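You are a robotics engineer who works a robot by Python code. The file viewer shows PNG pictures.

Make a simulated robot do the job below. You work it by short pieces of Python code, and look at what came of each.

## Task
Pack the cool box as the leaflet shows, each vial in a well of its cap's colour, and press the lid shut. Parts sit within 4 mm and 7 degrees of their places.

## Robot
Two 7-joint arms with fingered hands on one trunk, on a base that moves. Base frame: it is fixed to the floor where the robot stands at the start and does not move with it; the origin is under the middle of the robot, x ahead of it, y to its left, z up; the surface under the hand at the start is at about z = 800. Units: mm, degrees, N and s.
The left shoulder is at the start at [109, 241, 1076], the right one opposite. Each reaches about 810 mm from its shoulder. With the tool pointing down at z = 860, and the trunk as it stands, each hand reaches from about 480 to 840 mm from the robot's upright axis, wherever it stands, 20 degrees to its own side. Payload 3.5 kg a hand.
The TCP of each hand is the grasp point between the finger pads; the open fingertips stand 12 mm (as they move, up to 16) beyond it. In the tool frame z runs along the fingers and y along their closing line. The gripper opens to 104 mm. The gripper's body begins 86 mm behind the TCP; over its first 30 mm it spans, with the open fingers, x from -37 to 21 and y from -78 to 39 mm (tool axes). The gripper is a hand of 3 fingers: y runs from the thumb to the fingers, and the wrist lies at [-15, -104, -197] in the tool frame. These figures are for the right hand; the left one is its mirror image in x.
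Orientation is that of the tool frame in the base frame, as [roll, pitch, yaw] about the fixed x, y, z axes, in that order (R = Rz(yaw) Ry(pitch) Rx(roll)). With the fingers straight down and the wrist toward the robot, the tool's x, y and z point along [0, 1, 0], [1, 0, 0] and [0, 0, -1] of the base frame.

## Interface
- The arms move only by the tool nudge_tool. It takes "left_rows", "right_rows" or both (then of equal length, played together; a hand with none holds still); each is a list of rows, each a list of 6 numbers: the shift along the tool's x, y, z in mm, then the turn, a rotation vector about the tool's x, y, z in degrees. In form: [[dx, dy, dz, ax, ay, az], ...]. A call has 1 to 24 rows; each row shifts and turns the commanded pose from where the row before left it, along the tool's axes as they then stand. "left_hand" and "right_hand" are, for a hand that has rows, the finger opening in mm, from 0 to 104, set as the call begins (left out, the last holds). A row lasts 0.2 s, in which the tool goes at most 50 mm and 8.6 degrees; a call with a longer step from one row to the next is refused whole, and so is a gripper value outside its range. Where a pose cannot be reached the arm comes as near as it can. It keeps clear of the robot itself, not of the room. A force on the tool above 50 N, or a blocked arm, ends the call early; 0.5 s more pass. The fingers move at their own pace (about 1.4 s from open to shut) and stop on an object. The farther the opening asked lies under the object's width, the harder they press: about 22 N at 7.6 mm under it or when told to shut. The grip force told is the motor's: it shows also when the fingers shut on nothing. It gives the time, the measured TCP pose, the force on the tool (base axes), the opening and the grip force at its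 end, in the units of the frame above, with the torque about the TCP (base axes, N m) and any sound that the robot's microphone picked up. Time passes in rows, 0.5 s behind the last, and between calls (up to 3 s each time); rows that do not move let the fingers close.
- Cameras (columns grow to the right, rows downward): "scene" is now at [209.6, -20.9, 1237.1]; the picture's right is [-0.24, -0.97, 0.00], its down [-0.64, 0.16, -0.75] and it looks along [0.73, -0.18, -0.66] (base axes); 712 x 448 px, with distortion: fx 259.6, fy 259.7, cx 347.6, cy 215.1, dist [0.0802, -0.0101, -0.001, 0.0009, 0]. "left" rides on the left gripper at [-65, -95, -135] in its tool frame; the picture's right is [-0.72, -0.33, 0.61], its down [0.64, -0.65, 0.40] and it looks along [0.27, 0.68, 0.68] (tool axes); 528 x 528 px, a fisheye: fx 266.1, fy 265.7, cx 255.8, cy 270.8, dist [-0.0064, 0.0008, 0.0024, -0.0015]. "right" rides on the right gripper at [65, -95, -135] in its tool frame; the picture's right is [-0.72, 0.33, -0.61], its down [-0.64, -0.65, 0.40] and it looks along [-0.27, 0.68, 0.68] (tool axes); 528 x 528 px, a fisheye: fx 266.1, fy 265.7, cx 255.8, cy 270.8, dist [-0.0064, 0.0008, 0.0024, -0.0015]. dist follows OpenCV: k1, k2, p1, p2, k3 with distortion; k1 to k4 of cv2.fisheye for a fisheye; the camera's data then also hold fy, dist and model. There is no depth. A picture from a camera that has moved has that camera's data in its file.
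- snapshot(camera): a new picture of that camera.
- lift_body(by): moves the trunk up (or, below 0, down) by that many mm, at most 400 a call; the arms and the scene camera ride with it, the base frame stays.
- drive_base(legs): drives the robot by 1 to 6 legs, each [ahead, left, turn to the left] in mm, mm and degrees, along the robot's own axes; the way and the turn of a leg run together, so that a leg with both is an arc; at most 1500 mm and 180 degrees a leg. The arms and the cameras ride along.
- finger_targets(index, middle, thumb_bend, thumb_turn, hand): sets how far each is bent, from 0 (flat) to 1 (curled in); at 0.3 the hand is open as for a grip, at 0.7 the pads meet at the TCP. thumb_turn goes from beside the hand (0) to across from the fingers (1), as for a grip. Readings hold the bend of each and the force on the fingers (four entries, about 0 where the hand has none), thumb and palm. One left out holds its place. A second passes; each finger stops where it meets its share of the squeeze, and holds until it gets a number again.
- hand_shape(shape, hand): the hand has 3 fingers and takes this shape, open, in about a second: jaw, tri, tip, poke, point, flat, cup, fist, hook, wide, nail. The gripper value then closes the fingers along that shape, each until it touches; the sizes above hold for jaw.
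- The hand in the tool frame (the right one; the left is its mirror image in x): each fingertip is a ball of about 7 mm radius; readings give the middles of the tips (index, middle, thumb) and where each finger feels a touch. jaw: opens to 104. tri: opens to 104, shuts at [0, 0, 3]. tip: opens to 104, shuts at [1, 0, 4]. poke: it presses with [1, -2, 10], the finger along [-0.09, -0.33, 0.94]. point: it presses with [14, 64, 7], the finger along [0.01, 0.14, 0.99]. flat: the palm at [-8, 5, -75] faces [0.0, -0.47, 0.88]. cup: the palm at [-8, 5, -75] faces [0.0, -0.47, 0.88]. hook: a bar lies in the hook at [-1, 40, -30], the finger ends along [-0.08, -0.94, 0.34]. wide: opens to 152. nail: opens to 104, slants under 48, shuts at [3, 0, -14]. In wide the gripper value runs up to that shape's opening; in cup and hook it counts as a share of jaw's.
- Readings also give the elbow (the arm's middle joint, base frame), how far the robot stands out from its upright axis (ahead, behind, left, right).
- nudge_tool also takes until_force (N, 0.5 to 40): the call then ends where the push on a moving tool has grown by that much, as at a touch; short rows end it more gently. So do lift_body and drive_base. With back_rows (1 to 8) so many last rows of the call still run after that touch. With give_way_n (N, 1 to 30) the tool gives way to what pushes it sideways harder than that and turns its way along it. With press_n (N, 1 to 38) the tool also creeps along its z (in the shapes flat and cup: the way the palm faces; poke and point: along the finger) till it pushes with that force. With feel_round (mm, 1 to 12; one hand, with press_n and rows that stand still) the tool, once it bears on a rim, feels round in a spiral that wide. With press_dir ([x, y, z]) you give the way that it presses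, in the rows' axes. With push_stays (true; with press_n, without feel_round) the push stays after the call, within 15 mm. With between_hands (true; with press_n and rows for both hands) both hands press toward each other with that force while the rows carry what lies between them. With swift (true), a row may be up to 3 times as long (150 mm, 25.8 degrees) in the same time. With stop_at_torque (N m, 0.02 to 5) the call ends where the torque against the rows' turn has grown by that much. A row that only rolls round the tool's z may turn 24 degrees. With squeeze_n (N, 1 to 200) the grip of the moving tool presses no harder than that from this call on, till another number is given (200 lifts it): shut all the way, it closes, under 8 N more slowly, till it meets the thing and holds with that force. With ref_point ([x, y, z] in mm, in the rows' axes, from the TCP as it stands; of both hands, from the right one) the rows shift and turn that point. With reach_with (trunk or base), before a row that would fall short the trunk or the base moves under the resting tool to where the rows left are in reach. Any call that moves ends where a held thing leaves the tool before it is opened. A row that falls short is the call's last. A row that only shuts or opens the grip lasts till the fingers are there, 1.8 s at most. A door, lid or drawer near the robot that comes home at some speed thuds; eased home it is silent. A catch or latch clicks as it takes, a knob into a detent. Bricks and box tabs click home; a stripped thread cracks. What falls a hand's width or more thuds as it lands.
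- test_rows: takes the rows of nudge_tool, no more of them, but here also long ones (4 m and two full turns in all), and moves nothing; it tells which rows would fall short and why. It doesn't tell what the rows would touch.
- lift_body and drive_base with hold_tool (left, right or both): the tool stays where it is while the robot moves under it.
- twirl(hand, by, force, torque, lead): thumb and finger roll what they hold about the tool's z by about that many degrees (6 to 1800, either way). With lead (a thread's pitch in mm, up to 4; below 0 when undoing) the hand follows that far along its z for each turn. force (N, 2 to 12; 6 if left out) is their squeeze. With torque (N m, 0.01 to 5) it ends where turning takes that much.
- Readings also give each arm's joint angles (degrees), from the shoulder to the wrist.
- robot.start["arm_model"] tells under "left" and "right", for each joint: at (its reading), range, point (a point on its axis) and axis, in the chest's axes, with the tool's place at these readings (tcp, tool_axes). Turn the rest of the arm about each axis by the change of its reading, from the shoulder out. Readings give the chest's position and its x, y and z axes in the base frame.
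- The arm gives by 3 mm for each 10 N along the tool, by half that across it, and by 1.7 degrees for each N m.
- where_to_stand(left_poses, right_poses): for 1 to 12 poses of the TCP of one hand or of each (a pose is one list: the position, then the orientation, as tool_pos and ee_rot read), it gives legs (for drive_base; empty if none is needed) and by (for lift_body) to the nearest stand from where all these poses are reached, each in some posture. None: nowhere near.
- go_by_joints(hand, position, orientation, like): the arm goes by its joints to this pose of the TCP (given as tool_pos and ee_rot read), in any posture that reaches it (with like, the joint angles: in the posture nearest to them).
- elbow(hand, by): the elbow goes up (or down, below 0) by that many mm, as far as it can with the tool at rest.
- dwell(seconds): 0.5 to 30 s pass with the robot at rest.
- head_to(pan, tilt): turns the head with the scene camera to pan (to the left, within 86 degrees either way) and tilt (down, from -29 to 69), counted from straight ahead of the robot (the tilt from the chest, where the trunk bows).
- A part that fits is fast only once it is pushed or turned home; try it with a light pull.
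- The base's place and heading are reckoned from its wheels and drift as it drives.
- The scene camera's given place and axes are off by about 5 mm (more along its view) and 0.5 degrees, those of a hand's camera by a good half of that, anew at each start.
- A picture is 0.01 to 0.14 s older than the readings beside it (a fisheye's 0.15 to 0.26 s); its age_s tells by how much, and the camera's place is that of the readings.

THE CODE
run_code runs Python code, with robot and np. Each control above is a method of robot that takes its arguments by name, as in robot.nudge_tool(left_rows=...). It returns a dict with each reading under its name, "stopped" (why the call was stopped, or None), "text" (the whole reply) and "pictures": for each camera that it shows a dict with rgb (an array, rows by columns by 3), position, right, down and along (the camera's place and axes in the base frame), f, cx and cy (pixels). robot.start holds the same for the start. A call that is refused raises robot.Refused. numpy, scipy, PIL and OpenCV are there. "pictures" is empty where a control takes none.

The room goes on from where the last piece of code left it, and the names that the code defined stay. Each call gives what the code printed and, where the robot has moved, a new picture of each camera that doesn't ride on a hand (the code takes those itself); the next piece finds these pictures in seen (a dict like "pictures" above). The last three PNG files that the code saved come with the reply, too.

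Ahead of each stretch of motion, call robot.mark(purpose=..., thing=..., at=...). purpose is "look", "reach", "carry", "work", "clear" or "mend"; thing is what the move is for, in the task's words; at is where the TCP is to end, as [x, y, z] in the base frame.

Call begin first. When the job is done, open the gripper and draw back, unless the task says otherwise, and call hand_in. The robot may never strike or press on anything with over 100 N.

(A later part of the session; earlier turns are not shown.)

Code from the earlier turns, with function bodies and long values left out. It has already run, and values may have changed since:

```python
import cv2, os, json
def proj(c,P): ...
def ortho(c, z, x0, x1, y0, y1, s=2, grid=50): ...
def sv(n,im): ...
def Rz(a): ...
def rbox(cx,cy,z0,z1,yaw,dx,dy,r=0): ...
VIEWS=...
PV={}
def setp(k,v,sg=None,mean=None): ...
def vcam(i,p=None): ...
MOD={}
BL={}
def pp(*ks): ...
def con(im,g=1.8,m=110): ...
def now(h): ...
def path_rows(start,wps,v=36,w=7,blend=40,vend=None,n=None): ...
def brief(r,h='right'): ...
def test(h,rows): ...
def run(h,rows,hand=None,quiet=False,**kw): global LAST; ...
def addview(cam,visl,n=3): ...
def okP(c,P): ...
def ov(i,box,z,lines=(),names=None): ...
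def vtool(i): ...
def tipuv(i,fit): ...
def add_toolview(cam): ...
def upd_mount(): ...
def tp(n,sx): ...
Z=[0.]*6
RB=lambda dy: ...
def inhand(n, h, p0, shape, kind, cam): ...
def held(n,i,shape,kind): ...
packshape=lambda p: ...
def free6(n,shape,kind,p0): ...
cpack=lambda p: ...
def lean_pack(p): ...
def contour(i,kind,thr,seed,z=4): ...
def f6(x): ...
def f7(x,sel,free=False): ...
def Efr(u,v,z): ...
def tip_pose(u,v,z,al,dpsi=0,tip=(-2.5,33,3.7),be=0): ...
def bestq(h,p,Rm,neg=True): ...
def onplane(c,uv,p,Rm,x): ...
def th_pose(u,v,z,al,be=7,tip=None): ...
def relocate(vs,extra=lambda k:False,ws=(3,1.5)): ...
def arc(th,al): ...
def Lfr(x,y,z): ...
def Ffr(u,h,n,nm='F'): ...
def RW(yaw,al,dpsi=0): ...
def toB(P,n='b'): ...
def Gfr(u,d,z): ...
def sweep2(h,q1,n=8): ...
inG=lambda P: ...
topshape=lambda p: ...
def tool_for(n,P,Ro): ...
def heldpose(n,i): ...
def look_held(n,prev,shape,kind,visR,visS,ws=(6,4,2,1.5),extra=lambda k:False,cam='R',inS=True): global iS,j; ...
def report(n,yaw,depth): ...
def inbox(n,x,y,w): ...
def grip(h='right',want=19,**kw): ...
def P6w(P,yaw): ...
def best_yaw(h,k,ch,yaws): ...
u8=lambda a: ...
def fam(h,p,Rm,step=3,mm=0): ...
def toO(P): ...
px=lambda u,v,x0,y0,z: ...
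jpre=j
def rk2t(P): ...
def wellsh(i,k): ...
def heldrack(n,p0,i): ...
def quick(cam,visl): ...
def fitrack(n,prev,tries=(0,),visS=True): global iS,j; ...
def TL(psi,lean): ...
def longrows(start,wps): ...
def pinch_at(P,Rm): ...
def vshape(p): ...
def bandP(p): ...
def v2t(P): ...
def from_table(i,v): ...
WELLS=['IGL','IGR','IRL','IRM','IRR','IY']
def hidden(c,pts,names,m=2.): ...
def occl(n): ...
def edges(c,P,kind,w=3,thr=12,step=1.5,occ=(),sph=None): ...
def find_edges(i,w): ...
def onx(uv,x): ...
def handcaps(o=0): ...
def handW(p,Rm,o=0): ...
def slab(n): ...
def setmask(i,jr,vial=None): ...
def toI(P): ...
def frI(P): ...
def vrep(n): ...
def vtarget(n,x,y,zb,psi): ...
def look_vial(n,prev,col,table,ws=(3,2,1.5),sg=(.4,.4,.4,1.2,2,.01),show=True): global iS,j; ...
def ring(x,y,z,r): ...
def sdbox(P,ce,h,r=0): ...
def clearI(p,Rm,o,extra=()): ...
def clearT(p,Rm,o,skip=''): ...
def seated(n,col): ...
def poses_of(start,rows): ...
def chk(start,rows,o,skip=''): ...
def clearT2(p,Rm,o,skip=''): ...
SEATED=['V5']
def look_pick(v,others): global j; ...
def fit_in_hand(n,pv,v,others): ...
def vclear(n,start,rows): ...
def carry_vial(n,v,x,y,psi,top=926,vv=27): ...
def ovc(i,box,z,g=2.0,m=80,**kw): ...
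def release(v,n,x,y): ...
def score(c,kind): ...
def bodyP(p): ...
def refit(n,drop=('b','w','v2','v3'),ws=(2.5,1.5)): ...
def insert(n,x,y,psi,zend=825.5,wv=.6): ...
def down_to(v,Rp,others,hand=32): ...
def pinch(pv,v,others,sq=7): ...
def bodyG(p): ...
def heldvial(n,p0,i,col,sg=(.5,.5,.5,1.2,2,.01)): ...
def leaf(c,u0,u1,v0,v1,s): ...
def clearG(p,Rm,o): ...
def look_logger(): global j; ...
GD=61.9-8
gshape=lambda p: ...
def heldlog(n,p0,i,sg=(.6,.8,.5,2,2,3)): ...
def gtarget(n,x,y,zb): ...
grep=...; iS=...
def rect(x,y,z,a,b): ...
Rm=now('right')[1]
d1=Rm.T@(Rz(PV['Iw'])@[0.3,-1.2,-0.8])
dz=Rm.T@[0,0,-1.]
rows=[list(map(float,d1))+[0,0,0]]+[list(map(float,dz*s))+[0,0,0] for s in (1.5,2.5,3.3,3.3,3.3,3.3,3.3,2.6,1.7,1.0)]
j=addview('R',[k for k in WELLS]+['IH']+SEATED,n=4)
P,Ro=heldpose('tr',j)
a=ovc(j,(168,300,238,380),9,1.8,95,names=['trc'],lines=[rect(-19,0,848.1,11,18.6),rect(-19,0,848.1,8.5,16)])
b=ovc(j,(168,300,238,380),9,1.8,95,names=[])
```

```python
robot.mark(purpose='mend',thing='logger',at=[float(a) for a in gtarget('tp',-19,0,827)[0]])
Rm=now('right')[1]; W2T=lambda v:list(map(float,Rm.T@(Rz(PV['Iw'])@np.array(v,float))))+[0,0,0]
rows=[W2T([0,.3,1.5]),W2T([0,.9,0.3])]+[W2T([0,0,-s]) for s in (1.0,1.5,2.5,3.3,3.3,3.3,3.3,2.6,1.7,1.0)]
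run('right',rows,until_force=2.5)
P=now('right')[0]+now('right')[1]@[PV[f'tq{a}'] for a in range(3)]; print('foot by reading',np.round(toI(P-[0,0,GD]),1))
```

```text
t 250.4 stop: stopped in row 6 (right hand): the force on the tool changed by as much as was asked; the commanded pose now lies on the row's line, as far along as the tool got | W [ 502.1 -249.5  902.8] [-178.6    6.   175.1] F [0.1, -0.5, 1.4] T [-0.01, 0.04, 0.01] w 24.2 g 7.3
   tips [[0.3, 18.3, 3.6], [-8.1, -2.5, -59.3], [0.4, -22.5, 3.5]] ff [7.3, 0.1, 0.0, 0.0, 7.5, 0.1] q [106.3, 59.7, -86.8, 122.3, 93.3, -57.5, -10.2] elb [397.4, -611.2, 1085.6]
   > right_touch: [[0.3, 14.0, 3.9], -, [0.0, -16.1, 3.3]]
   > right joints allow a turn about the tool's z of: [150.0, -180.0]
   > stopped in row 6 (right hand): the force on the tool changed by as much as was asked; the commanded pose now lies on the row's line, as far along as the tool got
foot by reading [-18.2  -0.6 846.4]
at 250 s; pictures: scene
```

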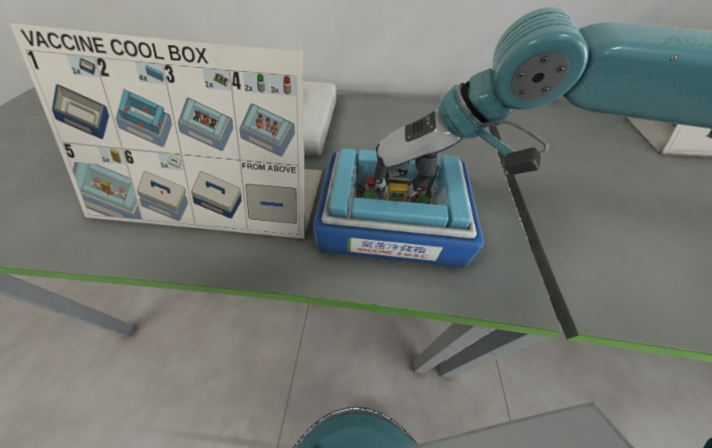

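```python
j0=j
j=addview('R',[k for k in WELLS]+['IH']+SEATED,n=8); heldlog('ts',[PV[f'tr{k}'] for k in range(6)],j); VIEWS[j]['vis']+=['tsc']; VIEWS[j]['sph']=handW(*now('right'),5)
P,Ro=heldpose('ts',j); VIEWS[j]['sphv']=np.array([np.r_[P+Ro@[0,y,z],8.5] for z in np.linspace(-3,GD-5,10) for y in(-9,0,9)])
relocate([j],lambda k:k[:-1]=='ts',(4,3,2,1.5)); grep('ts')
a=ovc(j0,(172,305,222,372),13,2.2,80,names=[]); b=ovc(j,(172,305,222,372),13,2.2,80,names=[])
sv('a.png',np.concatenate([a,b],1))
def orthoI(c,z,x0,x1,y0,y1,s):
    X,Y=np.meshgrid(x1-(np.arange(int((x1-x0)*s))+.5)/s,y1-(np.arange(int((y1-y0)*s))+.5)/s,indexing='ij'); uv=proj(c,frI(np.stack([X,Y,np.full_like(X,z)],-1))).astype(np.float32)
    im=con(cv2.remap(c['rgb'],uv[...,0],uv[...,1],cv2.INTER_CUBIC),2.2,80)
    for x in range(int(x0),int(x1)): r=int((x1-x)*s); cv2.line(im,(0,r),(10 if x%5 else 25,r),(255,255,0),1); (x%5==0) and cv2.putText(im,str(x),(28,r+4),0,.45,(255,255,0),1)
    for y in range(int(y0),int(y1)): r=int((y1-y)*s); cv2.line(im,(r,0),(r,10 if y%5 else 25),(255,255,0),1); (y%5==0) and cv2.putText(im,str(y),(r-8,40),0,.45,(255,255,0),1)
    return im
sv('b.png',np.concatenate([orthoI(vcam(i),846.5,-36,0,-28,28,16) for i in (j0,j)],0))
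iL=addview('L',['b','w'],n=8); relocate([iL]); sv('c.png',ovc(iL,(455,150,528,230),12,1.6,90,names=[]))
```

```text
top [-20.    1.6 899.7] foot [-20.6   1.1 845.8] rot [-0.5  0.7  1.5] vtool-read [-2.1  1.9 -0.7]
ts0=-1.21(0.23) ts1=-0.53(0.36) ts2=2.56(0.39) ts3=-0.86(1.07) ts4=6.6(1.0) ts5=-1.65(0.94)
at 250 s; pictures: a.png, b.png, c.png
```

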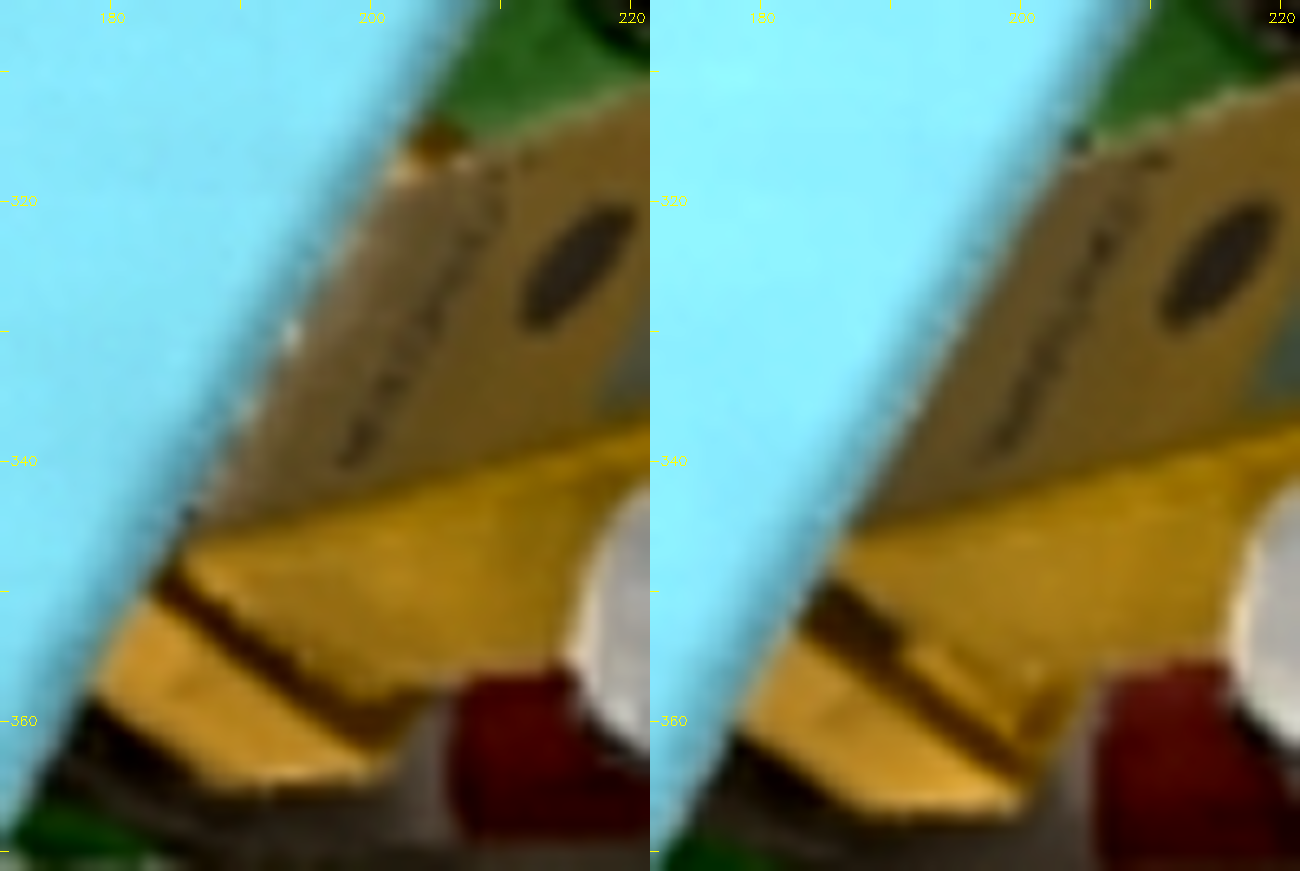

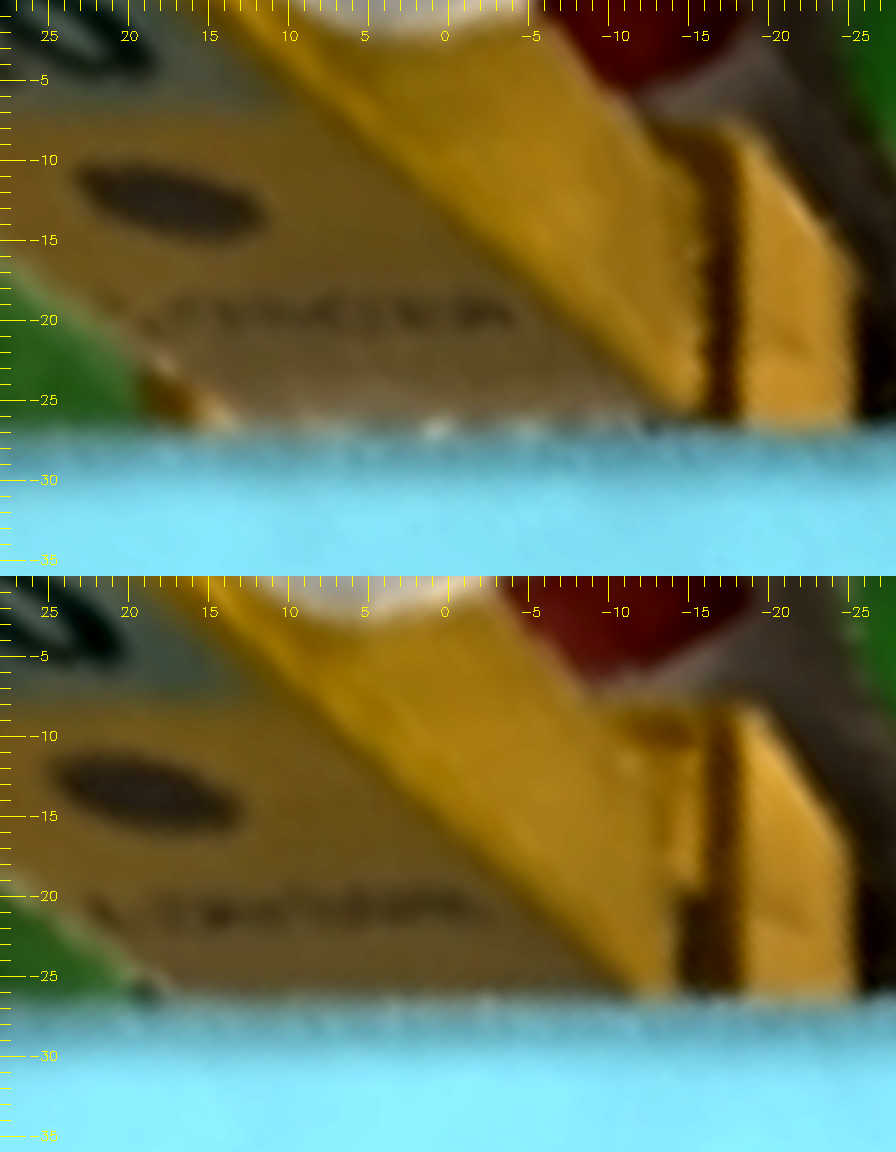

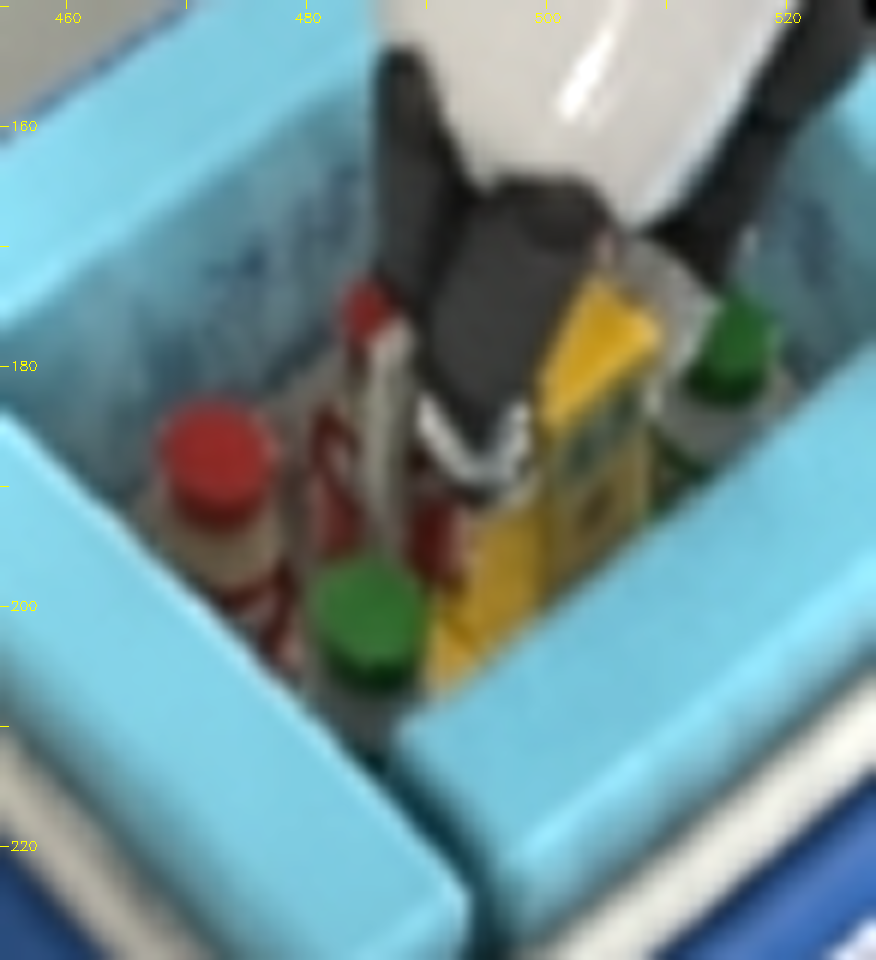

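```python
Rm=now('right')[1]
r1=W2T([0.4,-0.5,1.2]); r2=W2T([0.4,-0.4,0]); r2[3:]=list(map(float,Rm.T@[0,0,-1.0]))
run('right',[r1,r2,Z])
def peek(n,prev):
    global j
    j=addview('R',[k for k in WELLS]+['IH']+SEATED,n=8); heldlog(n,[PV[f'{prev}{k}'] for k in range(6)],j); VIEWS[j]['vis']+=[n+'c']; VIEWS[j]['sph']=handW(*now('right'),5)
    P,Ro=heldpose(n,j); VIEWS[j]['sphv']=np.array([np.r_[P+Ro@[0,y,z],8.5] for z in np.linspace(-3,GD-5,10) for y in(-9,0,9)])
    relocate([j],lambda k:k[:-1]==n,(4,3,2,1.5)); grep(n)
    P=now('right')[0]+now('right')[1]@[PV[f'tq{a}'] for a in range(3)]; print('foot by reading',np.round(toI(P-[0,0,GD]),1))
j1=j; peek('tt','ts')
sv('b.png',np.concatenate([orthoI(vcam(i),846.5,-30,-3,-28,28,14) for i in (j0,j1,j)],0))
```

```text
t 251.1 stop: None | W [ 501.9 -248.4  902.5] [-179.1    5.8  174.2] F [0.5, -0.5, 0.0] T [0.01, 0.05, -0.02] w 24.1 g 6.8
   tips [[-0.3, 19.7, 3.9], [-8.1, -2.5, -59.3], [0.1, -21.3, 3.2]] ff [7.2, 0.1, 0.1, 0.1, 7.2, 0.0] q [106.1, 60.1, -86.7, 122.6, 92.9, -57.1, -9.2] elb [394.0, -613.0, 1081.9]
   > right_touch: [[0.1, 14.2, 4.1], -, [0.7, -16.5, 2.6]]
   > right joints allow a turn about the tool's z of: [150.0, -180.0]
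top [-19.2   0.2 900.5] foot [-19.3  -0.9 846.6] rot [-1.1  0.2  1. ] vtool-read [-1.  -0.8  0.5]
tt0=-0.98(0.25) tt1=-0.44(0.37) tt2=2.69(0.40) tt3=0.11(1.09) tt4=5.97(1.04) tt5=-2.07(1.13)
foot by reading [-18.5   0.4 846.1]
at 251 s; pictures: scene, b.png
```

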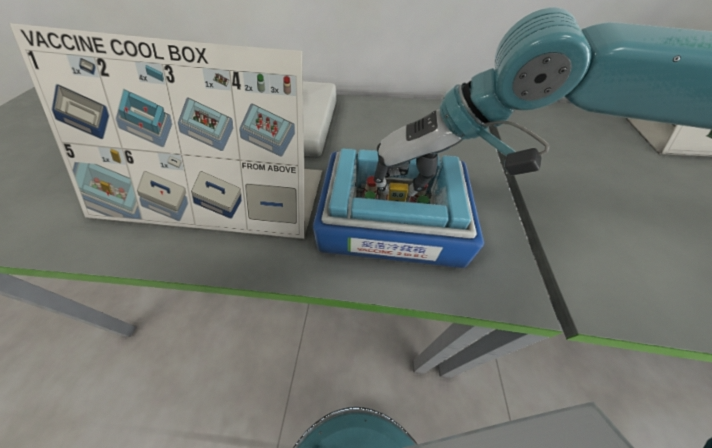

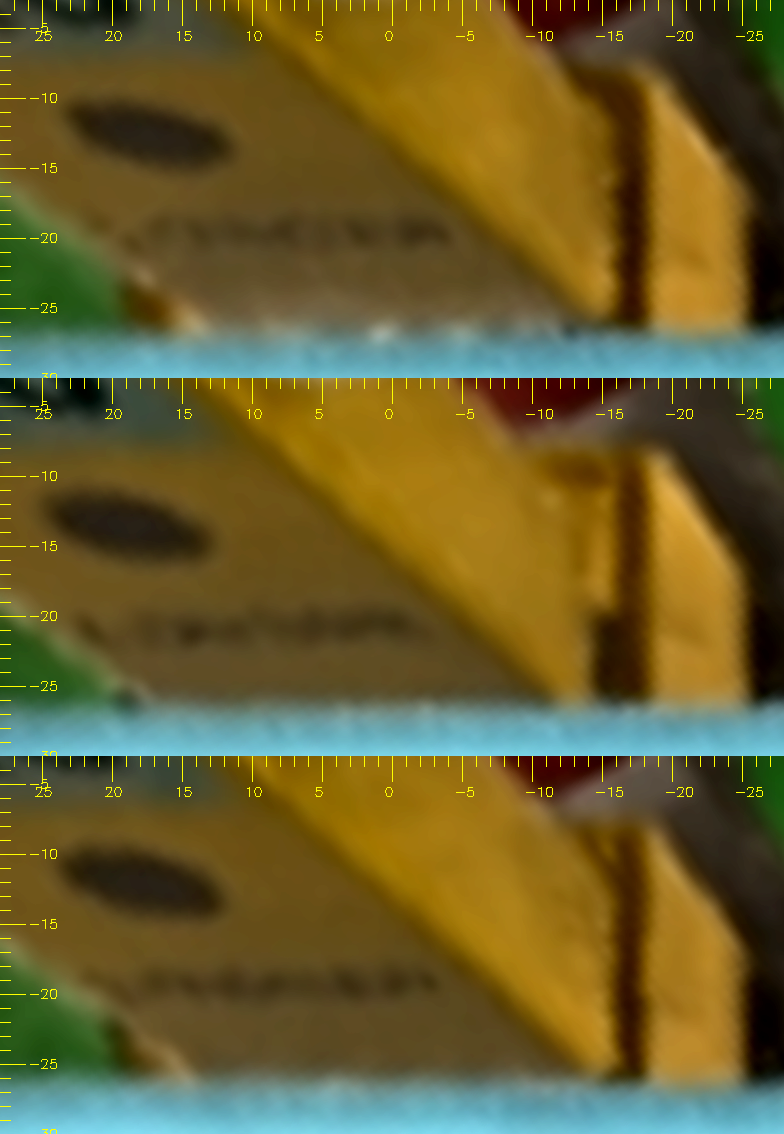

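```python
LAST=robot.dwell(seconds=0.8); brief(LAST)
j2=j; peek('tu','tt')
sv('b.png',np.concatenate([orthoI(vcam(i),846.5,-30,-3,-28,28,14) for i in (j0,j2,j)],0))
```

```text
t 251.9 stop: None | W [ 501.9 -248.5  902.5] [-179.1    5.8  174.2] F [-0.5, -0.5, 0.0] T [-0.03, 0.01, -0.04] w 24.1 g 6.9
   tips [[-0.3, 19.7, 3.9], [-8.1, -2.5, -59.3], [0.1, -21.3, 3.2]] ff [7.2, 0.0, 0.0, 0.0, 7.1, 0.0] q [106.1, 60.1, -86.7, 122.6, 92.9, -57.1, -9.2] elb [394.0, -613.0, 1081.9]
   > right_touch: [[0.0, 13.9, 4.8], -, [-0.9, -16.0, 3.6]]
top [-19.4   0.9 900. ] foot [-20.   -0.1 846.1] rot [-1.   0.7  0.9] vtool-read [-1.3 -0.1  0.1]
tu0=-1.00(0.24) tu1=-0.33(0.37) tu2=2.75(0.40) tu3=0.14(1.08) tu4=6.4(1.0) tu5=-2.14(1.03)
foot by reading [-18.5   0.3 846.1]
at 252 s; pictures: scene, b.png
```

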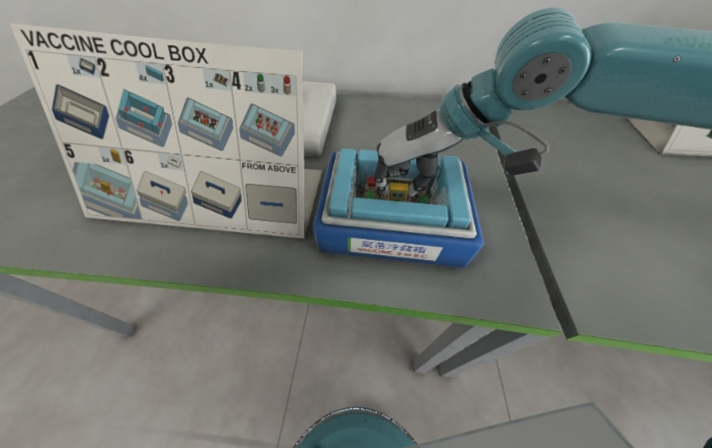

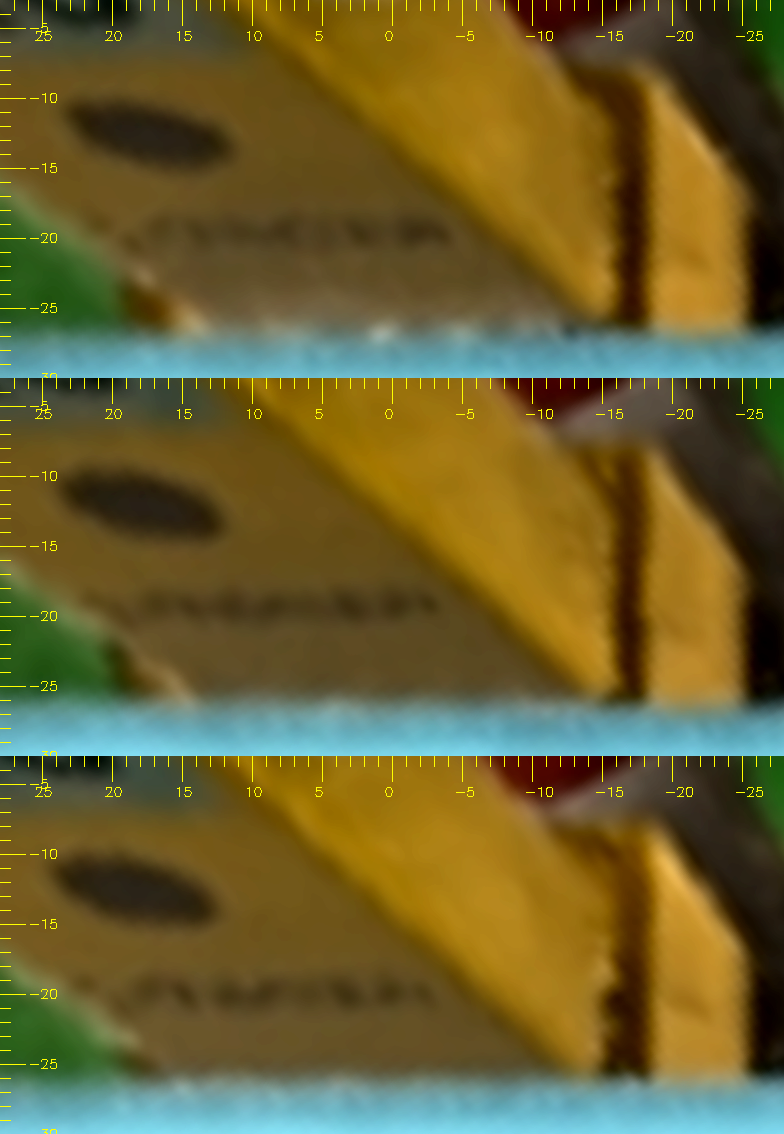

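```python
robot.mark(purpose='carry',thing='logger',at=[float(a) for a in gtarget('tp',-19,0,827)[0]])
Rm=now('right')[1]
rows=[W2T([0.1,0,-0.6])]+[W2T([0,0,-s]) for s in (0.9,1.2,1.6,2.2,3,3.3,3.3,2.6,1.7,1.2,1.0)]
run('right',rows,until_force=2.5)
P=now('right')[0]+now('right')[1]@[PV[f'tq{a}'] for a in range(3)]; print('foot by reading',np.round(toI(P-[0,0,GD]),1))
```

```text
t 253.3 stop: stopped in row 4 (right hand): the force on the tool changed by as much as was asked; the commanded pose now lies on the row's line, as far along as the tool got | W [ 501.9 -248.3  902.1] [-179.1    5.8  174.1] F [-0.5, 1.1, 0.9] T [0.0, 0.0, -0.02] w 23.2 g 7.3
   tips [[-0.3, 19.7, 3.9], [-8.1, -2.5, -59.3], [0.1, -21.3, 3.2]] ff [7.5, 0.0, 0.1, 0.0, 7.6, 0.0] q [106.0, 60.1, -86.6, 122.6, 92.8, -57.1, -9.2] elb [394.0, -613.0, 1081.9]
   > right_touch: [[0.3, 13.3, 3.8], -, [0.3, -16.1, 2.7]]
   > right joints allow a turn about the tool's z of: [150.0, -180.0]
   > stopped in row 4 (right hand): the force on the tool changed by as much as was asked; the commanded pose now lies on the row's line, as far along as the tool got
foot by reading [-18.5   0.5 845.7]
at 253 s; pictures: scene
```

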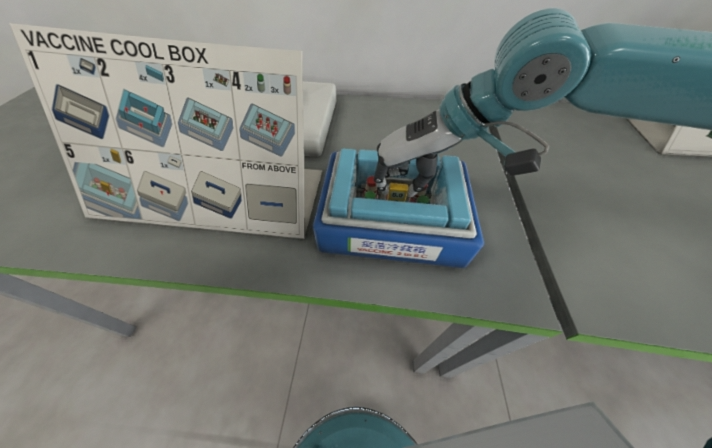

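```python
j3=j; peek('tv','tu')
sv('b.png',np.concatenate([orthoI(vcam(i),846.5,-30,-3,-28,28,14) for i in (j0,j3,j)],0))
print([ (i,np.round(toI(vcam(i)['position']),1)) for i in (j0,j1,j2,j3,j)])
sv('a.png',np.concatenate([ovc(j,(172,290,272,372),7,1.8,90,names=['tvc']),ovc(j0,(172,290,272,372),7,1.8,90,names=['trc'])],1))
```

```text
top [-19.4   1.3 899.3] foot [-21.9   0.5 845.5] rot [-0.6  2.6 -1.1] vtool-read [-1.1 -0.1 -0. ]
tv0=-0.80(0.24) tv1=-0.19(0.37) tv2=2.90(0.40) tv3=-0.02(1.00) tv4=8.4(1.0) tv5=-0.17(1.03)
foot by reading [-18.5   0.5 845.7]
[(133, array([ -94. ,  -84.8, 1026.2])), (134, array([ -94.9,  -83.6, 1026.1])), (136, array([ -94.9,  -84.9, 1026.6])), (137, array([ -95.3,  -84.3, 1026.1])), (138, array([ -95.2,  -84. , 1025.6]))]
at 253 s; pictures: b.png, a.png
```

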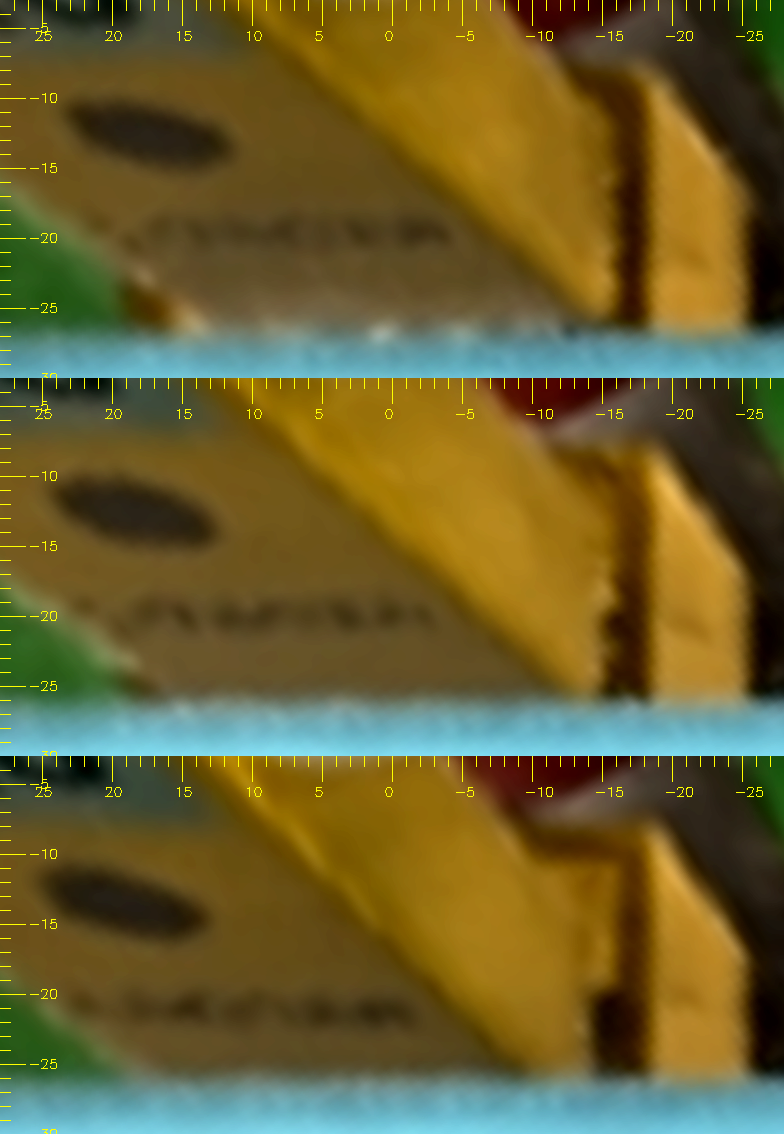

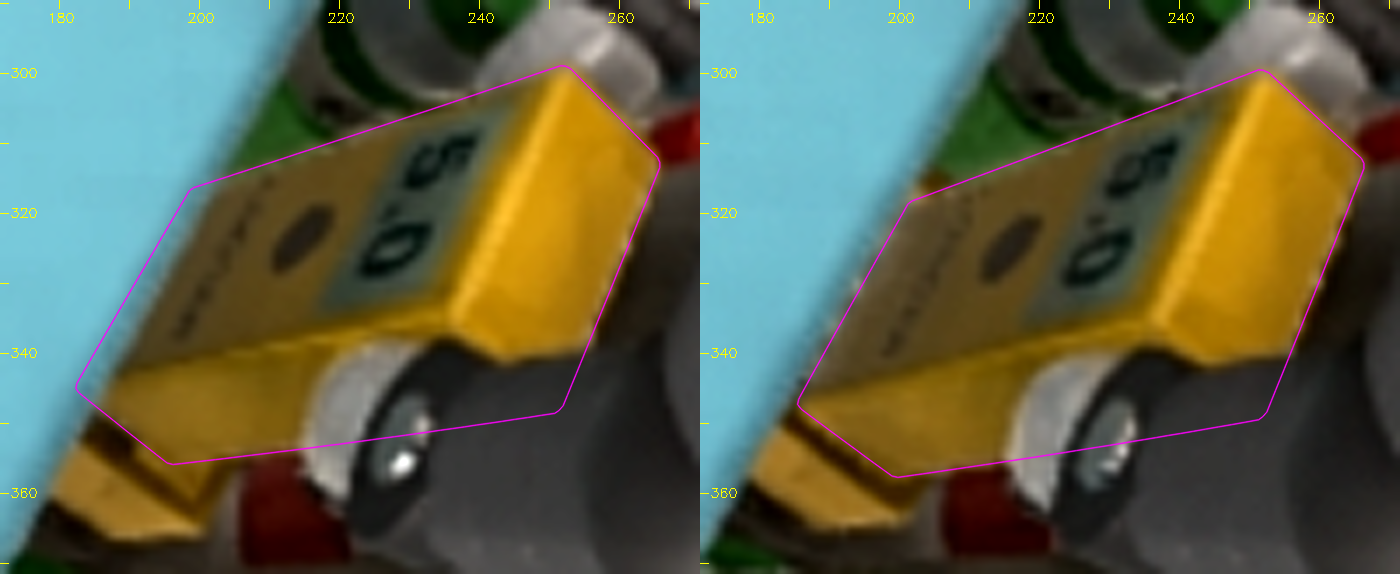

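```python
robot.mark(purpose='mend',thing='logger',at=[float(a) for a in gtarget('tp',-19,0,827)[0]])
p0,R0_=vtool(j); P,Ro=heldpose('tv',j)
p1,R1=gtarget('tv',-18.8,0.3,845.5+3.0)
rows=path_rows((p0,R0_),[(p0+[0,0,3.5],R0_),(p1,R1)],v=2.5,w=1.5,blend=1)+[Z,Z,Z]
print(np.round(np.sum(rows,0),2)); run('right',rows)
j4=j; peek('tw','tv')
sv('a.png',np.concatenate([ovc(j,(172,290,272,372),7,1.8,90,names=['twc']),ovc(j,(172,290,272,372),7,1.8,90,names=[],lines=[rect(-19,0,847,11.3,18.8),rect(-19,0,847,8.5,16)])],1))
```

```text
[-0.8 -1.1 -3.  -0.9 -2.6 -1. ]
t 255.2 stop: None | W [ 502.4 -249.4  905.4] [-179.4    8.3  175. ] F [0.2, -0.3, -0.4] T [0.04, -0.01, -0.03] w 23.0 g 6.9
   tips [[-0.3, 19.7, 3.9], [-8.1, -2.5, -59.3], [0.1, -21.3, 3.2]] ff [7.5, 0.0, 0.0, 0.0, 7.4, 0.0] q [106.1, 60.8, -86.2, 124.0, 91.2, -56.8, -9.8] elb [390.7, -614.9, 1083.4]
   > right_touch: [[0.1, 13.8, 4.4], -, [-0.5, -16.4, 3.3]]
   > right joints allow a turn about the tool's z of: [150.0, -180.0]
top [-18.1   0.2 902.3] foot [-17.6  -1.4 848.4] rot [-1.8 -0.4 -0.7] vtool-read [-0.4 -0.3 -0.2]
tw0=-0.72(0.25) tw1=-0.04(0.37) tw2=3.03(0.40) tw3=1.22(1.05) tw4=7.7(1.0) tw5=0.25(1.13)
foot by reading [-17.8  -0.5 849. ]
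at 255 s; pictures: scene, a.png
```

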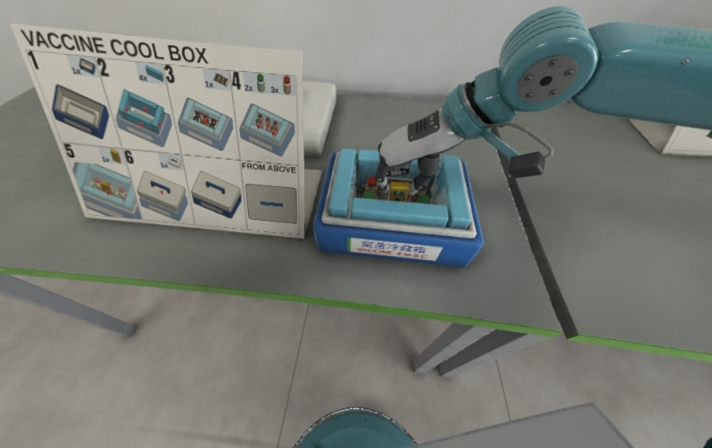

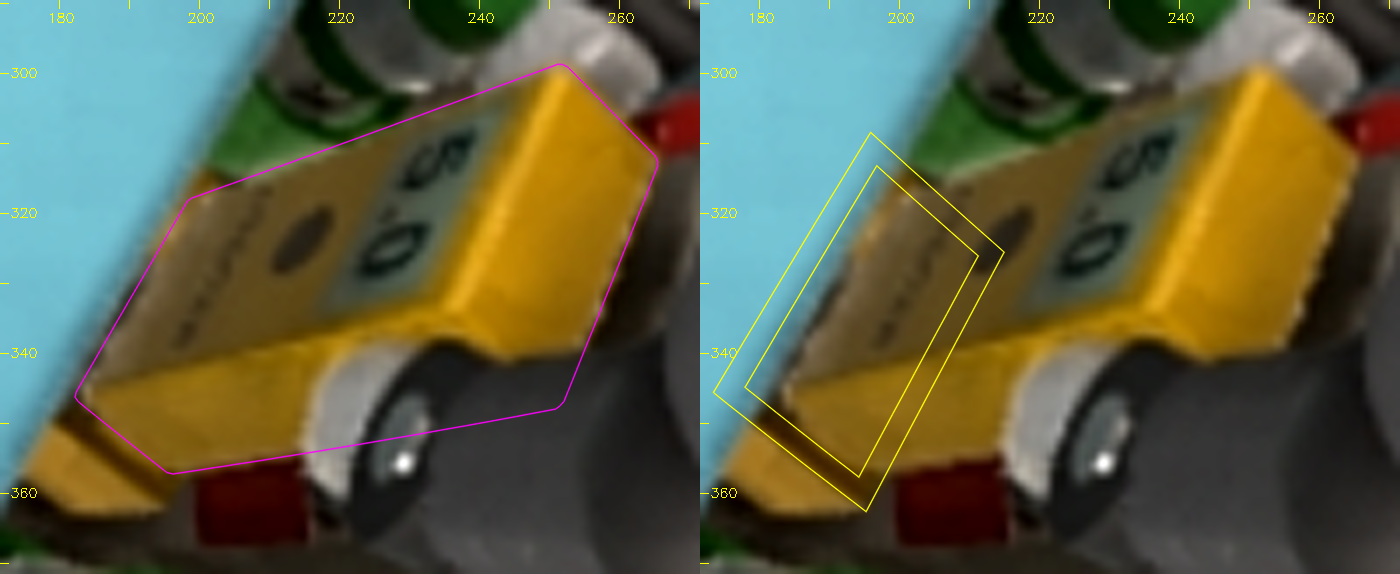

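```python
def grid(im,x0,x1,y0,y1,s,xs,ys,col=(255,0,255)):
    for x in xs: r=int((x1-x)*s); im[r,::4]=col
    for y in ys: r=int((y1-y)*s); im[::4,r]=col
    return im
A_=grid(orthoI(vcam(j),845.8,-31,-3,-24,24,22),-31,-3,-24,24,22,[-7.65,-10.5,-27.5],[-18.85,-16,16,18.85])
B_=grid(orthoI(vcam(j),848.5,-31,-3,-24,24,22),-31,-3,-24,24,22,[-11.5,-26.5],[-15,15],(0,255,255))
sv('b.png',np.concatenate([A_,B_],0))
```

```text
at 255 s; pictures: b.png
```

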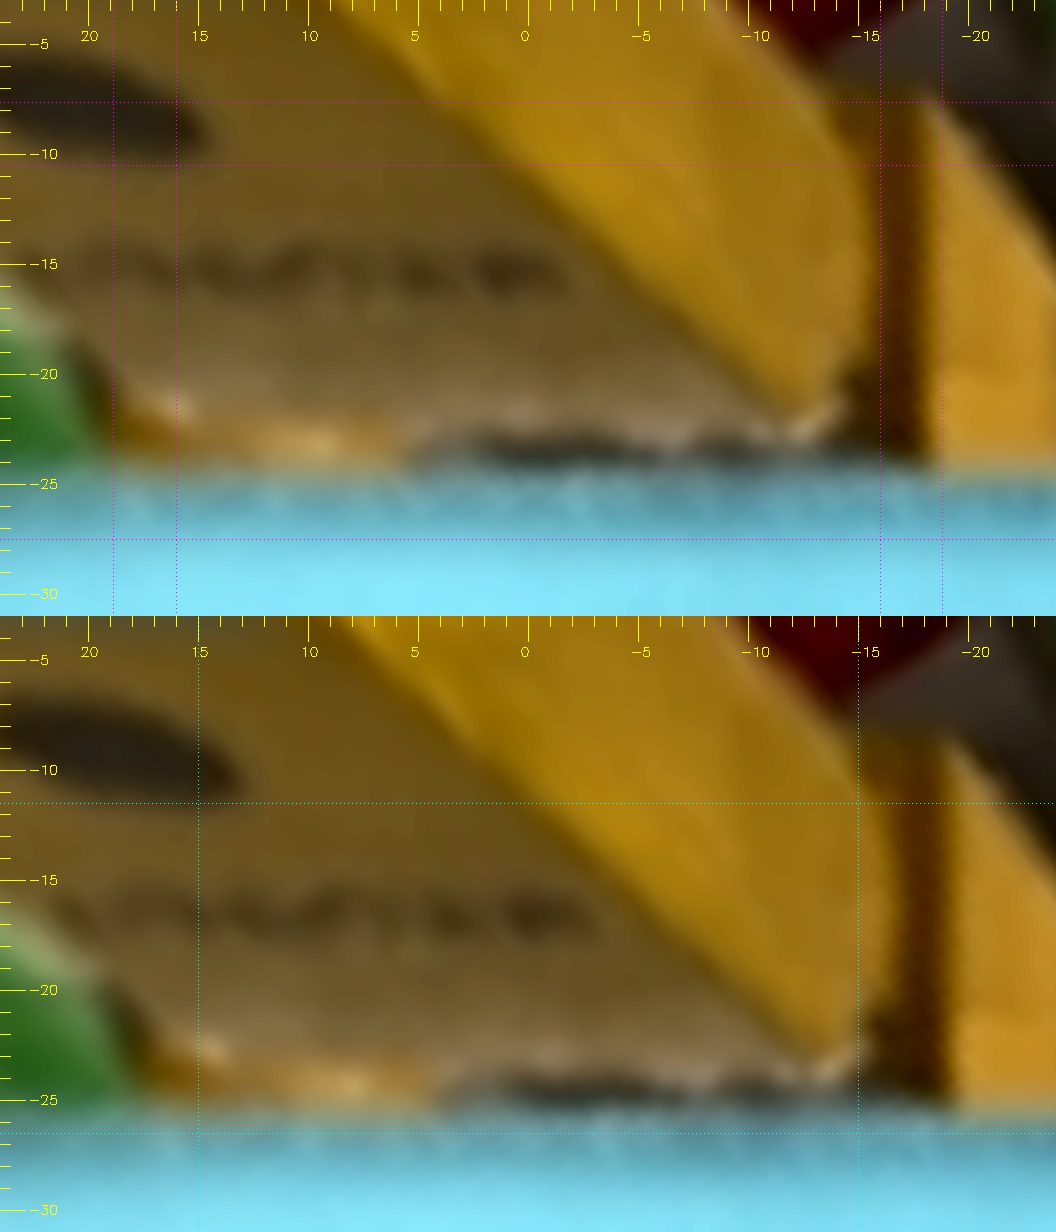

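```python
Rm=now('right')[1]
run('right',[W2T([-0.5,1.15,-0.2]),W2T([-0.5,1.15,-0.3]),Z,Z,Z])
j5=j; peek('tx','tw')
zf=heldpose('tx',j)[0][2]-GD; print(zf)
A_=grid(orthoI(vcam(j),847.1,-31,-3,-24,24,22),-31,-3,-24,24,22,[-7.65,-10.5,-27.5],[-18.85,-16,16,18.85])
B_=grid(orthoI(vcam(j),zf+1.0,-31,-3,-24,24,22),-31,-3,-24,24,22,[-25.6],[-14.1],(0,255,255))
sv('b.png',np.concatenate([A_,B_],0))
```

```text
t 256.3 stop: None | W [ 501.9 -246.8  905.4] [-179.4    8.3  175. ] F [0.7, -0.8, -1.0] T [0.02, -0.01, 0.03] w 23.0 g 6.6
   tips [[-0.3, 19.7, 3.9], [-8.1, -2.5, -59.3], [0.1, -21.3, 3.2]] ff [7.5, 0.0, 0.1, 0.0, 7.5, 0.0] q [106.1, 60.3, -86.3, 124.0, 90.9, -56.8, -9.3] elb [392.1, -615.0, 1082.6]
   > right_touch: [[-0.6, 15.0, 4.3], -, [0.5, -15.4, 2.3]]
   > right joints allow a turn about the tool's z of: [150.0, -180.0]
top [-19.2   2.8 902.3] foot [-18.5   1.4 848.5] rot [-1.6 -0.7 -0.8] vtool-read [-0.8 -0.2 -0.1]
tx0=-0.73(0.25) tx1=0.01(0.36) tx2=3.12(0.40) tx3=0.97(1.04) tx4=7.5(1.0) tx5=0.51(1.04)
foot by reading [-18.5   2.1 849. ]
848.4497268192498
at 256 s; pictures: scene, b.png
```

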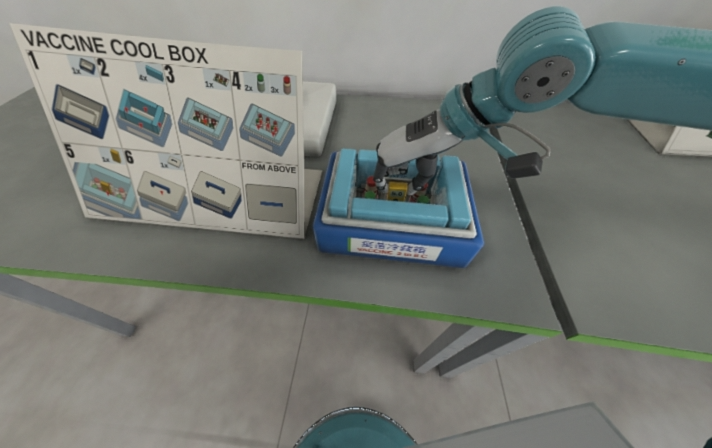

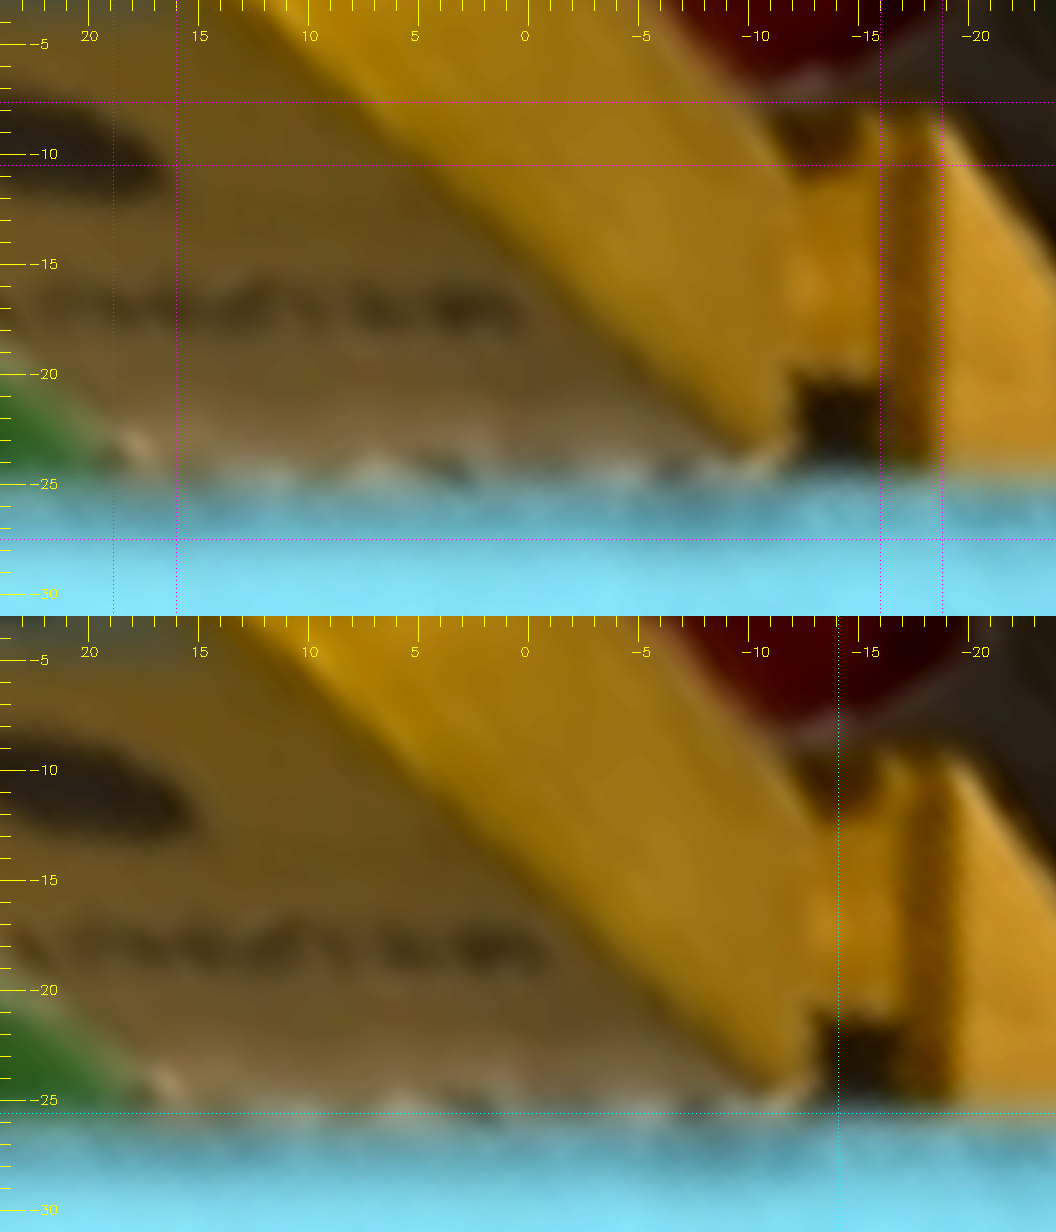

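```python
robot.mark(purpose='carry',thing='logger',at=[float(a) for a in gtarget('tp',-19,0,827)[0]])
Rm=now('right')[1]
rows=[W2T([-0.3,-0.8,-0.3])]+[W2T([0,0,-s]) for s in (0.5,0.8,1.0,1.4,2.0,2.8,3.3,3.3,3.3,2.6,1.7,1.2)]
run('right',rows,until_force=2.5)
P=now('right')[0]+now('right')[1]@[PV[f'tq{a}'] for a in range(3)]; print('foot by reading',np.round(toI(P-[0,0,GD]),1))
```

```text
t 259.2 stop: None | W [ 500.7 -248.4  881.8] [-179.4    8.4  175. ] F [0.5, -0.3, 1.4] T [0.0, 0.0, 0.0] w 23.0 g 6.6
   tips [[-0.3, 19.7, 3.9], [-8.1, -2.5, -59.3], [0.1, -21.3, 3.2]] ff [7.4, 0.0, 0.1, 0.1, 7.9, 0.0] q [103.0, 60.8, -87.6, 124.4, 87.3, -54.3, -9.3] elb [392.2, -618.5, 1075.2]
   > right_touch: [[0.2, 14.3, 3.9], -, [-0.1, -16.5, 3.1]]
   > right joints allow a turn about the tool's z of: [150.0, -180.0]
foot by reading [-19.5   0.4 825.4]
at 259 s; pictures: scene
```

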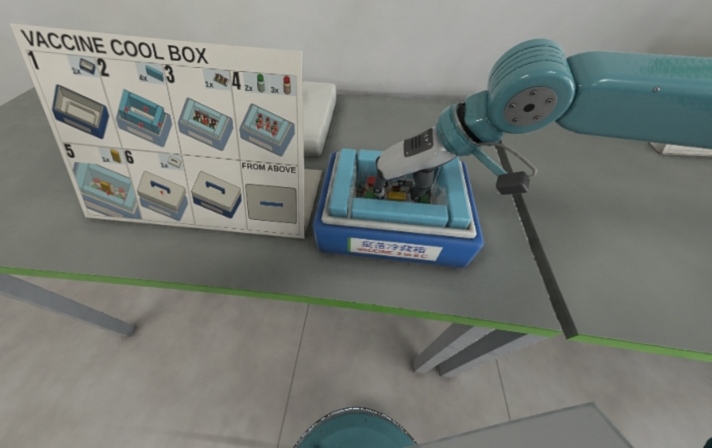

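```python
robot.mark(purpose='clear',thing='logger',at=[560,-262,985])
run('right',[Z,Z],hand=36)
st=now('right')
rows=path_rows(st,[(st[0]+[0,0,62],st[1]),(np.array([560,-262,985.]),TL(175.5,8))],v=24,w=5,blend=25)
if chk(st,rows,10,'')>2 and test('right',rows): run('right',rows)
MOD['Vg']=(lambda p:frI(rbox(p['Sgx'],p['Sgy'],p['Sgz']+22,p['Sgz']+61.9,p['Sgw'],14.9,29.3,1)),'yellow')
for k,v in (('Sgx',-19),('Sgy',0),('Sgz',826),('Sgw',0)): setp(k,v,2)
j=addview('R',['b','w','IH']+WELLS+SEATED+['Vg'],n=6); iS=addview('S',['b','w','IH']+SEATED+['Vg'],n=4); iL=addview('L',['b','w'],n=4)
for i in (j,iS,iL): VIEWS[i]['sph']=handW(*now('right'),10)
print(relocate([j,iS,iL],lambda k:k[0]=='S' and len(k)==3 and k[2] in 'xyzw',(4,3,2,1.5)))
for n in '54123': pp(f'S{n}x',f'S{n}y',f'S{n}z')
pp('Sgx','Sgy','Sgz','Sgw')
sv('a.png',ovc(j,(0,150,340,490),3.1,1.4,85,names=[])); sv('b.png',ov(iS,(300,110,500,290),5.2,names=SEATED+['Vg','sPL','sPR','sPF','sPN']))
```

```text
t 260.8 stop: None | W [ 502.4 -250.   880.3] [-179.4    8.3  175. ] F [0.1, 1.1, -0.7] T [-0.01, -0.01, 0.01] w 37.2 g 0.1
   tips [[-0.1, 24.7, 4.8], [-8.8, -4.1, -47.9], [-0.3, -26.0, 3.7]] ff [0.2, 0.0, 0.0, 0.0, 0.0, 0.2] q [102.9, 60.8, -87.6, 124.5, 87.2, -54.2, -9.3] elb [392.2, -618.5, 1075.2]
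   > right joints allow a turn about the tool's z of: [150.0, -180.0]
['8p2', '8IH', '16IH', '31IH', '45IH', '60PF', '64PF', '67PF']
8 rows: every row is in reach
t 262.9 stop: None | W [ 556.9 -261.2  983.9] [179.7   8.  175.7] F [0.1, -1.1, -0.3] T [0.01, -0.03, 0.01] w 37.2 g 0.1
   tips [[-0.1, 24.7, 4.8], [-9.0, -4.0, -46.1], [-0.3, -26.0, 3.7]] ff [0.1, 0.1, 0.0, 0.0, 0.0, 0.0] q [113.2, 56.8, -80.6, 107.4, 105.7, -66.7, -22.6] elb [403.9, -599.6, 1107.8]
   > right joints allow a turn about the tool's z of: [200.0, -150.0]
0.2808915223019731
S5x=19.2(0.5) S5y=-0.32(0.76) S5z=826.3(1.6)
S4x=18.9(0.2) S4y=45.0(0.2) S4z=827.6(0.3)
S1x=19.8(0.2) S1y=-45.7(0.1) S1z=827.0(0.4)
S2x=-19.3(0.1) S2y=46.2(0.2) S2z=827.6(0.3)
S3x=-18.4(0.1) S3y=-45.9(0.1) S3z=827.7(0.3)
Sgx=-19.6(0.1) Sgy=-0.01(0.19) Sgz=826.5(0.3) Sgw=-1.11(0.53)
at 263 s; pictures: scene, a.png, b.png
```

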